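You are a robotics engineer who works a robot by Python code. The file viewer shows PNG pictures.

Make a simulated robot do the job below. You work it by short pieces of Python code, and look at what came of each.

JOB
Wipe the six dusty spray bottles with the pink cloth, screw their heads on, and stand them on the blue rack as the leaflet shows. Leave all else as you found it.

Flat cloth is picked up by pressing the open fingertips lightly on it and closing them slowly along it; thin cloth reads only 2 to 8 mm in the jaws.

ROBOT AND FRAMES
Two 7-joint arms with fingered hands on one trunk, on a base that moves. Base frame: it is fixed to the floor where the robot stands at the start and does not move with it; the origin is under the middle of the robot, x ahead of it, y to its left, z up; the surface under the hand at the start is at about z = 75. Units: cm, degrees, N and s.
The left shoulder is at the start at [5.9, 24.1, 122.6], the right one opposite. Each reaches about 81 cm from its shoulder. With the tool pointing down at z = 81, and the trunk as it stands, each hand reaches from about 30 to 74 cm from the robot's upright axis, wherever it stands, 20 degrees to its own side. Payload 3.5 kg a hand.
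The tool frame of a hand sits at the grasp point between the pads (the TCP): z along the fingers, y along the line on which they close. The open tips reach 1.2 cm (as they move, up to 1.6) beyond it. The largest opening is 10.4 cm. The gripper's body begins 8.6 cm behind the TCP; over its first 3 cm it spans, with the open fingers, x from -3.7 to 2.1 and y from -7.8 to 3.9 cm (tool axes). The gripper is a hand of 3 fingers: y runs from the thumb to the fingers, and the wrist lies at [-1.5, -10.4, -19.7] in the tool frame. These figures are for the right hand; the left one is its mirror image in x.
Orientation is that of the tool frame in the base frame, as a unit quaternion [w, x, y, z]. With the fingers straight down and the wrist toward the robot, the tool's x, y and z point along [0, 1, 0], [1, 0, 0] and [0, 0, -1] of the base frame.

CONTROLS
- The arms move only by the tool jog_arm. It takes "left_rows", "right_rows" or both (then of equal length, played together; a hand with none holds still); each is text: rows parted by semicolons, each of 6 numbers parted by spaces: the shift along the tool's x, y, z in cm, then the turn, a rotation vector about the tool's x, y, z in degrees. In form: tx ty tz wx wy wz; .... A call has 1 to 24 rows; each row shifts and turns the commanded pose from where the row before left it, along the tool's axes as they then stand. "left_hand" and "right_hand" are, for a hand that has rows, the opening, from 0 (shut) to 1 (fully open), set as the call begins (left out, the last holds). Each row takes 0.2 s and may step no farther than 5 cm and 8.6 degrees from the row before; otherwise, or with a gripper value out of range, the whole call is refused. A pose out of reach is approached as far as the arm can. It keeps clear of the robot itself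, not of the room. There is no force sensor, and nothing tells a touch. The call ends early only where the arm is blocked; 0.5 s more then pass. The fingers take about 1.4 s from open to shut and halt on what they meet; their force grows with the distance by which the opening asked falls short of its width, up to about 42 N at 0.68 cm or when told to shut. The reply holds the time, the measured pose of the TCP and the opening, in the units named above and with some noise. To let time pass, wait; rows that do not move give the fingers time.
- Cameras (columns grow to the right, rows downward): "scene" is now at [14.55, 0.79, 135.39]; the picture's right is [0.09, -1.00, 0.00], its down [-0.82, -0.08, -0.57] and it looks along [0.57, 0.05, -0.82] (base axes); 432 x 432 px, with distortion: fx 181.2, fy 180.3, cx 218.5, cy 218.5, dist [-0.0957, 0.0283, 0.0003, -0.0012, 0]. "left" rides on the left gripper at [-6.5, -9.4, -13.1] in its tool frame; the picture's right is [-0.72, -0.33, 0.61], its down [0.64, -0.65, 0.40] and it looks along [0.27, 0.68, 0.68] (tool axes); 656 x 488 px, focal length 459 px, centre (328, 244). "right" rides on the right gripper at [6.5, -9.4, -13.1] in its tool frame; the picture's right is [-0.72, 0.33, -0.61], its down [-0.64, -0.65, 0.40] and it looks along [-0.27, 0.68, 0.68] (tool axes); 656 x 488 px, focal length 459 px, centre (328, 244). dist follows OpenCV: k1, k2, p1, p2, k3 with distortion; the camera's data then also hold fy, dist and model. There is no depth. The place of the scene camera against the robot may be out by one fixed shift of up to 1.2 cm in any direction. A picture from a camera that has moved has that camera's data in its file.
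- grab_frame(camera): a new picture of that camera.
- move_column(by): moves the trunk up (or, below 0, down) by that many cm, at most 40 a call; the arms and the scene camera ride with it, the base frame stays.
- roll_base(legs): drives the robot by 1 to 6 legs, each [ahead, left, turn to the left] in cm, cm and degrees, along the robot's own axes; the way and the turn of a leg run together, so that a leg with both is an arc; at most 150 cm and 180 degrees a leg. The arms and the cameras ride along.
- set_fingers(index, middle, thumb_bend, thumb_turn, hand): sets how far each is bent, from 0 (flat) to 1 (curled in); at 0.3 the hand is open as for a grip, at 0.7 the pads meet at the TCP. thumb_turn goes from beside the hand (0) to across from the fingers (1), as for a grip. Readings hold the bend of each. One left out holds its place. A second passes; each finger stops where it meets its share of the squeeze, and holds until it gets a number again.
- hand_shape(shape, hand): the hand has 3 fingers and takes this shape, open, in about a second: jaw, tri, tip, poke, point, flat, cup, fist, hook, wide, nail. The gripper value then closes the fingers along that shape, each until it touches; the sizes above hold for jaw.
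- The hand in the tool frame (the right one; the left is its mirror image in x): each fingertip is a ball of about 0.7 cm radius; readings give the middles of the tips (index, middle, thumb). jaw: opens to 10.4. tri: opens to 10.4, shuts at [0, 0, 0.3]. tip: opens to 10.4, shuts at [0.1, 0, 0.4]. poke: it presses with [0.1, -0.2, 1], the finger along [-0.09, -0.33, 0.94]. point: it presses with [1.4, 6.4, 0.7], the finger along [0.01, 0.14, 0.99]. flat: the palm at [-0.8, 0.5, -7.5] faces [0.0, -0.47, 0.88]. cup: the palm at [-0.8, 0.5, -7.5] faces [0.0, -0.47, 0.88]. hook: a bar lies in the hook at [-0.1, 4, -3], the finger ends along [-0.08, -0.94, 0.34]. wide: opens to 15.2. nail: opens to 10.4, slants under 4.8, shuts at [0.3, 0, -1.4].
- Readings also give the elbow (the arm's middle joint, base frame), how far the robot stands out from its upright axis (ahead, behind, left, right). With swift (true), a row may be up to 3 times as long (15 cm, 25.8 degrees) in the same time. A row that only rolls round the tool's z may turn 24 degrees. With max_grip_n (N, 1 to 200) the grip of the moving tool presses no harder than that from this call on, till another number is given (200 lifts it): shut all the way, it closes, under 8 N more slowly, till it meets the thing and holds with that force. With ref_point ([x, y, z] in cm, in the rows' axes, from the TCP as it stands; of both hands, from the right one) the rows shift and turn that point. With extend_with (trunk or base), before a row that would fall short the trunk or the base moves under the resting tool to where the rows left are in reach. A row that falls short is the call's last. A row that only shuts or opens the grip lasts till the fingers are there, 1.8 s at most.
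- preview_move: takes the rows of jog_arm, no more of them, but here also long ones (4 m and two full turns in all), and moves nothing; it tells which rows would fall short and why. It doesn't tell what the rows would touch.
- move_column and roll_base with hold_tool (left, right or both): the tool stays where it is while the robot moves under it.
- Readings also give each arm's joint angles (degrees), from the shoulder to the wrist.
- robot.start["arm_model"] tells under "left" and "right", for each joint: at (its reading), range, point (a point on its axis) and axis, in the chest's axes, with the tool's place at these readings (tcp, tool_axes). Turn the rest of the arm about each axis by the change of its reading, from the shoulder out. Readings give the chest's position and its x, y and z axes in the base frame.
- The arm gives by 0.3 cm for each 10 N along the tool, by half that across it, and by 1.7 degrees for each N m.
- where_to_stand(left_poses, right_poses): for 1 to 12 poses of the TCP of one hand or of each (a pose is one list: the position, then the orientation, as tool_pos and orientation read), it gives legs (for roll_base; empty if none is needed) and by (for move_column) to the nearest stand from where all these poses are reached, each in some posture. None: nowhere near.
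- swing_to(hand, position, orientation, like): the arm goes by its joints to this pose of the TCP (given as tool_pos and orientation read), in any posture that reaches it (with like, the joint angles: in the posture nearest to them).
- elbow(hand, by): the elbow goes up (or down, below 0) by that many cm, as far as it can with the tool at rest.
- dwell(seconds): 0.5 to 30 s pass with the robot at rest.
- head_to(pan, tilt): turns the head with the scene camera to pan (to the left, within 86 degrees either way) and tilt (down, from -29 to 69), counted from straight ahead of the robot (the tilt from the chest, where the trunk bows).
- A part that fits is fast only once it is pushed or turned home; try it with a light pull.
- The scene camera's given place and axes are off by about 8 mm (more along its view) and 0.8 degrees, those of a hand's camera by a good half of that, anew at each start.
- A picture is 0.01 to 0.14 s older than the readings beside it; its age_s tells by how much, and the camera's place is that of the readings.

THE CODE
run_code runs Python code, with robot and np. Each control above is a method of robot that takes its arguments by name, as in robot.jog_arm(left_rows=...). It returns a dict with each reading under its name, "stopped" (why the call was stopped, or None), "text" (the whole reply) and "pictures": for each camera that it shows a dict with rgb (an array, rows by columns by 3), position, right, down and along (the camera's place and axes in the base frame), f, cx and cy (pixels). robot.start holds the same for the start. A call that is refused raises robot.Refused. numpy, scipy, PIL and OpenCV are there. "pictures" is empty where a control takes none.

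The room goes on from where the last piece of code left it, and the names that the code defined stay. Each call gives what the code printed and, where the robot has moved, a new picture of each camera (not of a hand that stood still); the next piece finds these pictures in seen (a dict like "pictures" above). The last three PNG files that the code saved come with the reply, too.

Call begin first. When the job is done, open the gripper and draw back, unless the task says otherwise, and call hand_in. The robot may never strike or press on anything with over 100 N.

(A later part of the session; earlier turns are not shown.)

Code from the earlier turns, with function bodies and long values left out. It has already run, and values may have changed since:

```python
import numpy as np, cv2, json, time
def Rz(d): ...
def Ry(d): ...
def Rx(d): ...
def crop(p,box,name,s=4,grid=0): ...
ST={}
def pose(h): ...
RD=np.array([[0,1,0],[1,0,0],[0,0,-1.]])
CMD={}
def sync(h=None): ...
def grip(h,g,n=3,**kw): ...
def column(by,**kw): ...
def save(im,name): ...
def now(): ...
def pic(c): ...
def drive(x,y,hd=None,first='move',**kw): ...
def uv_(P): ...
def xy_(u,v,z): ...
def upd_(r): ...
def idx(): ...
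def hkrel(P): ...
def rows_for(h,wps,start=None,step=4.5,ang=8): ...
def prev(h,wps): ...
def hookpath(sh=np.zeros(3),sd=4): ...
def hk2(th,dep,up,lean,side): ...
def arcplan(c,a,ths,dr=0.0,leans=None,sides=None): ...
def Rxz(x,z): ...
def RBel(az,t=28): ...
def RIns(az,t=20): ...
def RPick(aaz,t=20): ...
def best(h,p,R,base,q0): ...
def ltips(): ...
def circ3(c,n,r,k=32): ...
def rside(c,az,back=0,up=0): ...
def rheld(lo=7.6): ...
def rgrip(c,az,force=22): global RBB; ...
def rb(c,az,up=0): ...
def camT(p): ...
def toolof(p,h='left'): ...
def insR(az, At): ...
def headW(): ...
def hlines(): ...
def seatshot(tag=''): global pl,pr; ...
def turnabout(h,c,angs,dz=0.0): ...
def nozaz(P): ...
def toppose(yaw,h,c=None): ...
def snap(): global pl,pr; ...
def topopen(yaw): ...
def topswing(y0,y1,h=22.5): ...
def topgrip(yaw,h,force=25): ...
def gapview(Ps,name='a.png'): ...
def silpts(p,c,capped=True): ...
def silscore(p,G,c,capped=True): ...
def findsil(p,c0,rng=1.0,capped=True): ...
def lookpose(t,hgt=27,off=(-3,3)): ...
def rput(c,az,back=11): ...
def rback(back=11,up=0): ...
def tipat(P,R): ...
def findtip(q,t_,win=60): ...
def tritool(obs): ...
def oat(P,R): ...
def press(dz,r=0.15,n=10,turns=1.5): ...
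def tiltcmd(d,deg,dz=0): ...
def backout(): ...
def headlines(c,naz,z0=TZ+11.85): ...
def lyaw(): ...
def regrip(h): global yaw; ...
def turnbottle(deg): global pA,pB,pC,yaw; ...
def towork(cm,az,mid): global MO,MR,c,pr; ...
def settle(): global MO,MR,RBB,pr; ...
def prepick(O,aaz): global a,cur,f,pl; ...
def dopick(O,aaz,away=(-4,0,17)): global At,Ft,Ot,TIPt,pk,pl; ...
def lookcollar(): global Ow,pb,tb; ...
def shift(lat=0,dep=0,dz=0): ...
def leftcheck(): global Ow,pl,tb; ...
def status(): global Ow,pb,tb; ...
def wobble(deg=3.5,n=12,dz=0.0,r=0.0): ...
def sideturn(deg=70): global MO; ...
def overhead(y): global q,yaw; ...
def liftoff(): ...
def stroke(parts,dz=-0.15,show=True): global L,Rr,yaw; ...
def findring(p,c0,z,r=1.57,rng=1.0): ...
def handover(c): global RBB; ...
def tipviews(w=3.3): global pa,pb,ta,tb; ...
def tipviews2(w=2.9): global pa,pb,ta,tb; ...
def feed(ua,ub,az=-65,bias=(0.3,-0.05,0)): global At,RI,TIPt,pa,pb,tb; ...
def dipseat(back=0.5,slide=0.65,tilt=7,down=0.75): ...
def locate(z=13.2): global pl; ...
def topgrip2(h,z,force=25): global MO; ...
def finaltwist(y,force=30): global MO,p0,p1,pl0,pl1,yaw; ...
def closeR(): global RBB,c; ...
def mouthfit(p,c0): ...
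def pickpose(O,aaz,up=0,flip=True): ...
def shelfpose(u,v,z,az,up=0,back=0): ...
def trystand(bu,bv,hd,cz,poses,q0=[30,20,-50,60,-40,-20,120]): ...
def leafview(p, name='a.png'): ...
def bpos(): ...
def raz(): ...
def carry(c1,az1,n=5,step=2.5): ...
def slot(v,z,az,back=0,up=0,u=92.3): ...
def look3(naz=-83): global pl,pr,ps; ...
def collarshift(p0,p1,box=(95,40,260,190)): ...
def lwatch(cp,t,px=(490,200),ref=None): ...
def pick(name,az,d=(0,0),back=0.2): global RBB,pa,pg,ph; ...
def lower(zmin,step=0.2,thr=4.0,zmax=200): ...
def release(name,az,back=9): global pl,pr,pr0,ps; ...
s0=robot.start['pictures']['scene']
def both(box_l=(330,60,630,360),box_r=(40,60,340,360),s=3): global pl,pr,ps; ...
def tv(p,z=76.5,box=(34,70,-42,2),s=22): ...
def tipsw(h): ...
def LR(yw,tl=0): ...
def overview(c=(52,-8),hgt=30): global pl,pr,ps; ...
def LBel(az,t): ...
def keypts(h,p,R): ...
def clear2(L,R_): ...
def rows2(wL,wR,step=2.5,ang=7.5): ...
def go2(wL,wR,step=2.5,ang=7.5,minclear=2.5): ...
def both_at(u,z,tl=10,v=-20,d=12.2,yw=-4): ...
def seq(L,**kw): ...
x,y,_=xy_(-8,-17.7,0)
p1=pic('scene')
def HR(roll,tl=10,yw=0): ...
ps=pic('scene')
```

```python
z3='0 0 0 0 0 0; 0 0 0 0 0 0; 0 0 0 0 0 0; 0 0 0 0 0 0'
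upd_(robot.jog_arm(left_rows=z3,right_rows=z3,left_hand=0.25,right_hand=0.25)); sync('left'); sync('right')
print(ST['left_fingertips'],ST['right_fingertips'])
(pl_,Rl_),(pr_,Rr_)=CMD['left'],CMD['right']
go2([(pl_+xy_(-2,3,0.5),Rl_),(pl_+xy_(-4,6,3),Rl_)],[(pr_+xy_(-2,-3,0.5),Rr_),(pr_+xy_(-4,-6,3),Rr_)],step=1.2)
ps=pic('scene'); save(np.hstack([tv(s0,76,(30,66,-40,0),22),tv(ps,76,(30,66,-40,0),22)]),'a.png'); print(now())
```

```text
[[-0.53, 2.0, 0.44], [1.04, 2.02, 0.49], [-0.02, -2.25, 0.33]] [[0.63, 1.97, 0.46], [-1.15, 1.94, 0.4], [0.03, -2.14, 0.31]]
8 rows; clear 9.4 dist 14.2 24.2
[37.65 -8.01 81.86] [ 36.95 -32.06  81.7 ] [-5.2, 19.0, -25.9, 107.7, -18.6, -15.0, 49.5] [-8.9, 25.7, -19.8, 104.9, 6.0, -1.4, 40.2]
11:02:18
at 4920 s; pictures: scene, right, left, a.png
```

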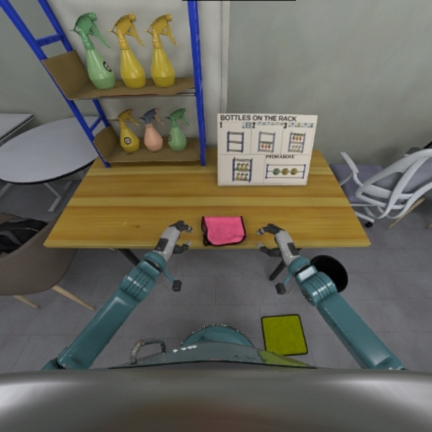

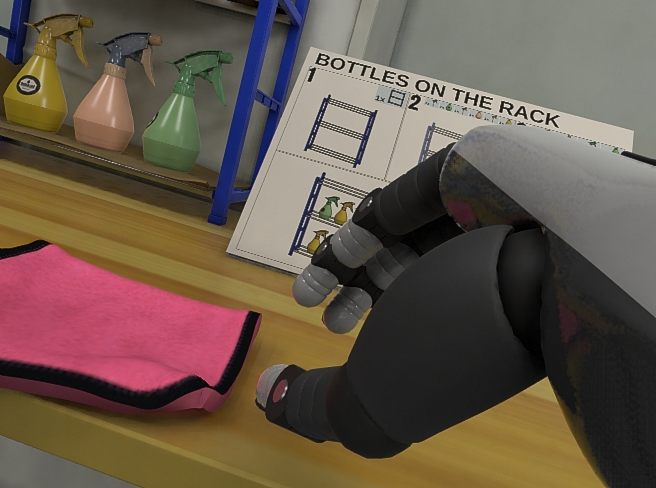

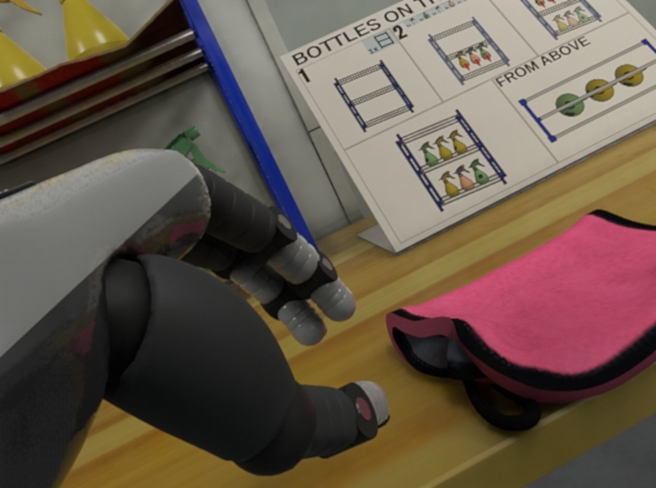

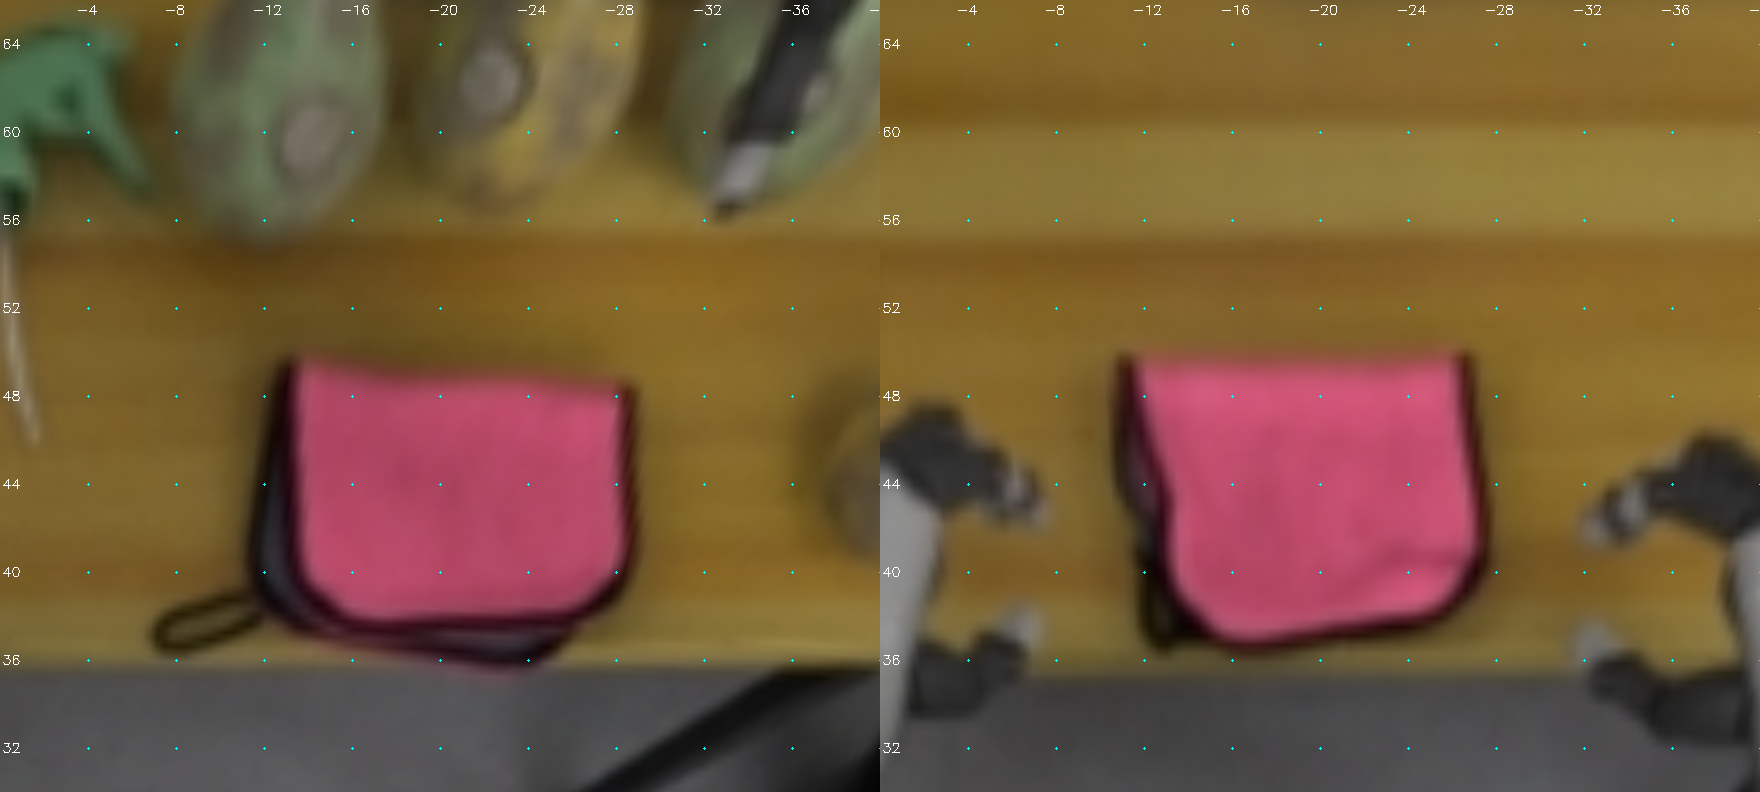

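```python
r = column(10)
try:
    sync()
except Exception as e:
    print('sync', e)
print({k: ST[k] for k in ST if k not in ('text','pictures')} if isinstance(ST, dict) else ST)
```

```text
chest [-3.47, -18.26, 132.6] [0.9903, 0.1284, -0.0523] L [38.39 -3.14 91.76] R [ 40.73 -27.15  91.74]
{'stopped': None, 'time': 4928.0, 'left_tool_pos': [38.52, -3.1, 91.71], 'left_orientation': [0.34, 0.682, 0.64, 0.096], 'left_finger_gap': 2.64, 'left_shape': 'jaw', 'left_bend': [0.6, 0.6, 0.59, 1.0], 'left_fingertips': [[-0.53, 2.0, 0.44], [1.04, 2.02, 0.49], [-0.02, -2.25, 0.33]], 'left_joint angles': [-6.3, 15.3, -22.7, 104.3, -3.1, -14.2, 32.1], 'left_elbow': [-7.54, 12.82, 103.03], 'right_tool_pos': [40.71, -27.12, 91.7], 'right_orientation': [-0.008, 0.553, 0.724, 0.412], 'right_finger_gap': 2.67, 'right_shape': 'jaw', 'right_bend': [0.6, 0.6, 0.59, 1.0], 'right_fingertips': [[0.63, 1.97, 0.46], [-1.15, 1.94, 0.4], [0.03, -2.14, 0.31]], 'right_joint angles': [-8.1, 25.2, -20.7, 101.4, 28.7, -1.7, 18.5], 'right_elbow': [0.87, -54.07, 104.58], 'trunk travel left (down, up)': [-41.9, 33.5], 'robot x, y, heading': [-5.59, -18.42, 7.5], 'stands out': [49.3, 24.0, 37.5, 43.1], 'chest position': [-3.47, -18.26, 132.6], 'chest axes': [[0.9903, 0.1284, -0.0523], [-0.1286, 0.9917, 0.0], [0.0518, 0.0067, 0.9986]], 'head pan, tilt': [0.0, 55.0], "right joints allow a turn about the tool's z of": [30.0, -270.0], 'taken': '', "left joints allow a turn about the tool's z of": [300.0, -30.0], 'right hand out of reach, approached as far as the arm can': 'row 1 (row 1: joint 4 at its end (1 is at the shoulder); short by 2.5 cm and 0.0 degrees)', 'last': "time: 4919.3\nleft_tool_pos: [38.36, -3.16, 81.86]\nleft_orientation: [0.34, 0.682, 0.64, 0.096]\nleft_finger_gap: 2.64\nleft_shape: jaw\nleft_bend: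 [0.6, 0.6, 0.59, 1.0]\nleft_fingertips: [[-0.53, 2.0, 0.44], [1.04, 2.02, 0.49], [-0.02, -2.25, 0.33]]\nleft_joint angles: [-5.2, 19.0, -25.9, 107.7, -18.6, -15.0, 49.5]\nleft_elbow: [-7.08, 14.21, 93.18]\nright_tool_pos: [40.72, -27.11, 81.7]\nright_orientation: [-0.008, 0.553, 0.724, 0.411]\nright_finger_gap: 2.67\nright_shape: jaw\nright_bend: [0.6, 0.6, 0.59, 1.0]\nright_fingertips: [[0.63, 1.97, 0.46], [-1.15, 1.94, 0.4], [0.03, -2.14, 0.31]]\nright_joint angles: [-8.9, 25.7, -19.8, 104.9, 6.0, -1.4, 40.2]\nright_elbow: [0.69, -54.1, 94.84]\nleft joints allow a turn about the tool's z of: [300.0, -30.0]\nright joints allow a turn about the tool's z of: [30.0, -270.0]\ntrunk travel left (down, up): [-31.9, 43.5]\nrobot x, y, heading: [-5.59, -18.42, 7.5]\nstands out: [49.3, 24.0, 39.5, 43.3]\nchest position: [-1.48, -17.94, 122.53]\nchest axes: [[0.9854, 0.1278, -0.1122], [-0.1286, 0.9917, -0.0001], [0.1112, 0.0145, 0.9937]]\nhead pan, tilt: [0.0, 55.0]", 'the right hand was carried 1.7 cm aside': '', 'left hand out of reach, approached as far as the arm can': 'row 1'}
at 4928 s; pictures: scene, right, left
```

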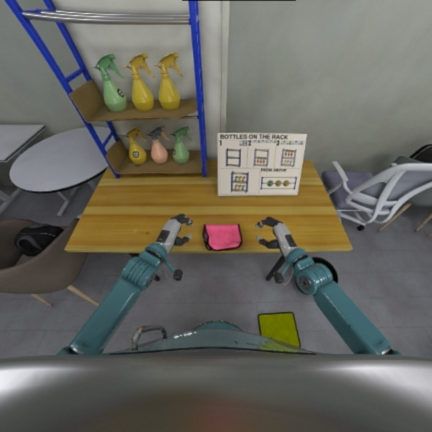

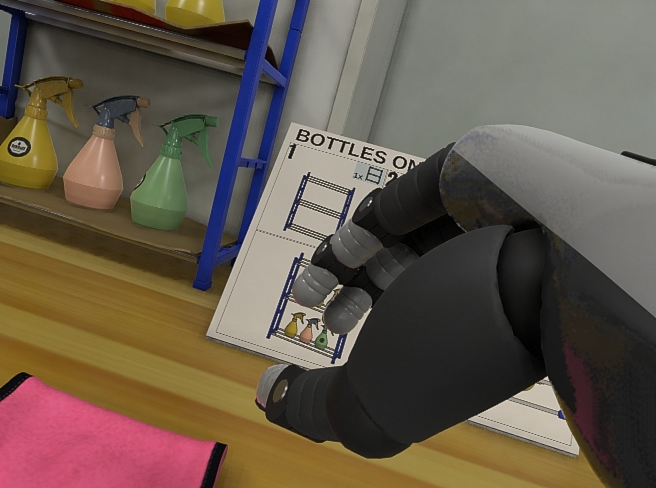

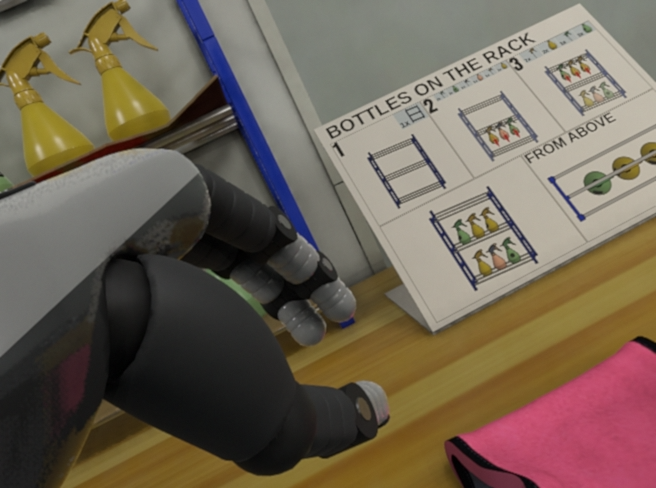

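```python
grip('left',1.0,n=3)
grip('right',1.0,n=3)
p = xy_(-20,-15,0)
print(p)
drive(p[0],p[1],7.3)
r = robot.dwell(seconds=5)
print(r['text'][:900])
```

```text
left gap 9.49 tips [[-0.51, 5.8, 0.24], [1.08, 5.9, 0.4], [0.07, -5.91, 0.05]] bend [0.32, 0.3, 0.35, 0.97]
right gap 9.92 tips [[0.53, 5.82, 0.31], [-1.14, 5.87, 0.4], [-0.02, -5.88, 0.16]] bend [0.31, 0.3, 0.32, 0.97]
[-17.93 -17.42   0.  ]
base [-17.84, -17.69, 7.5] L [25.89 -2.18 91.82] R [ 28.16 -26.17  91.78]
time: 4952.3
left_tool_pos: [25.89, -2.18, 91.81]
left_orientation: [0.34, 0.682, 0.64, 0.096]
left_finger_gap: 9.49
left_shape: jaw
left_bend: [0.32, 0.3, 0.35, 0.97]
left_fingertips: [[-0.51, 5.8, 0.24], [1.08, 5.9, 0.4], [0.07, -5.91, 0.05]]
left_joint angles: [-6.3, 15.3, -22.7, 104.3, -3.1, -14.2, 32.1]
left_elbow: [-20.15, 13.61, 103.03]
right_tool_pos: [28.17, -26.17, 91.77]
right_orientation: [-0.008, 0.553, 0.724, 0.412]
right_finger_gap: 9.92
right_shape: jaw
right_bend: [0.31, 0.3, 0.32, 0.97]
right_fingertips: [[0.53, 5.82, 0.31], [-1.14, 5.87, 0.4], [-0.02, -5.88, 0.16]]
right_joint angles: [-8.1, 25.2, -20.7, 101.4, 28.7, -1.7, 18.5]
right_elbow: [-12.21, -52.99, 104.65]
trunk travel left (down, up): [-41.9, 33.5]
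robot x, y, heading: [-17.84, -17.69, 7.5]
stands out: [51.7, 24.0, 37.5, 43.1]
chest position: [-15.98, -17.16, 132.54]
chest axes: [[0.9903, 0.1284, -0.0523], [
at 4953 s; pictures: scene, right, left
```

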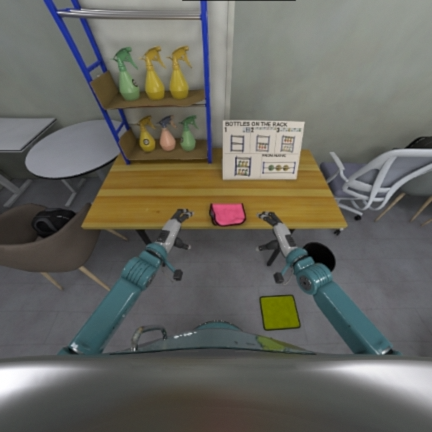

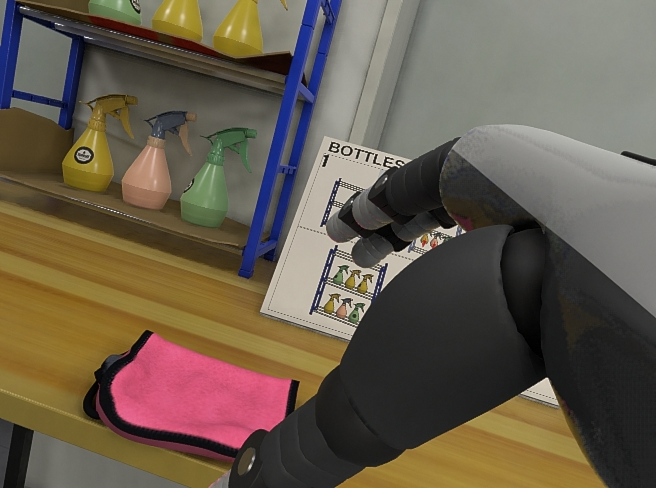

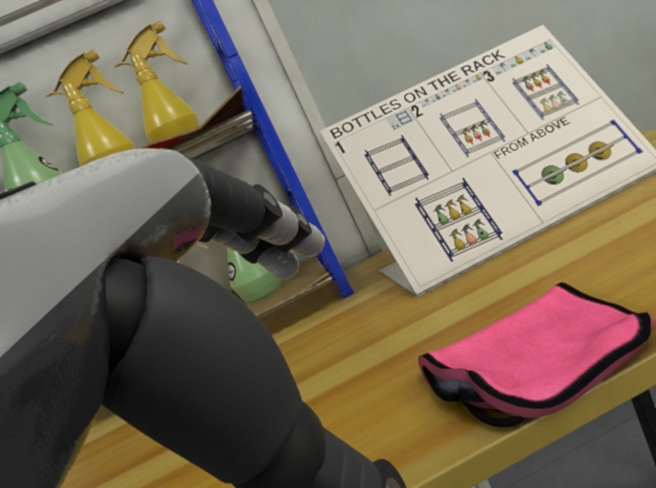

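Request:
hand_in()

```text
Handed in.
```

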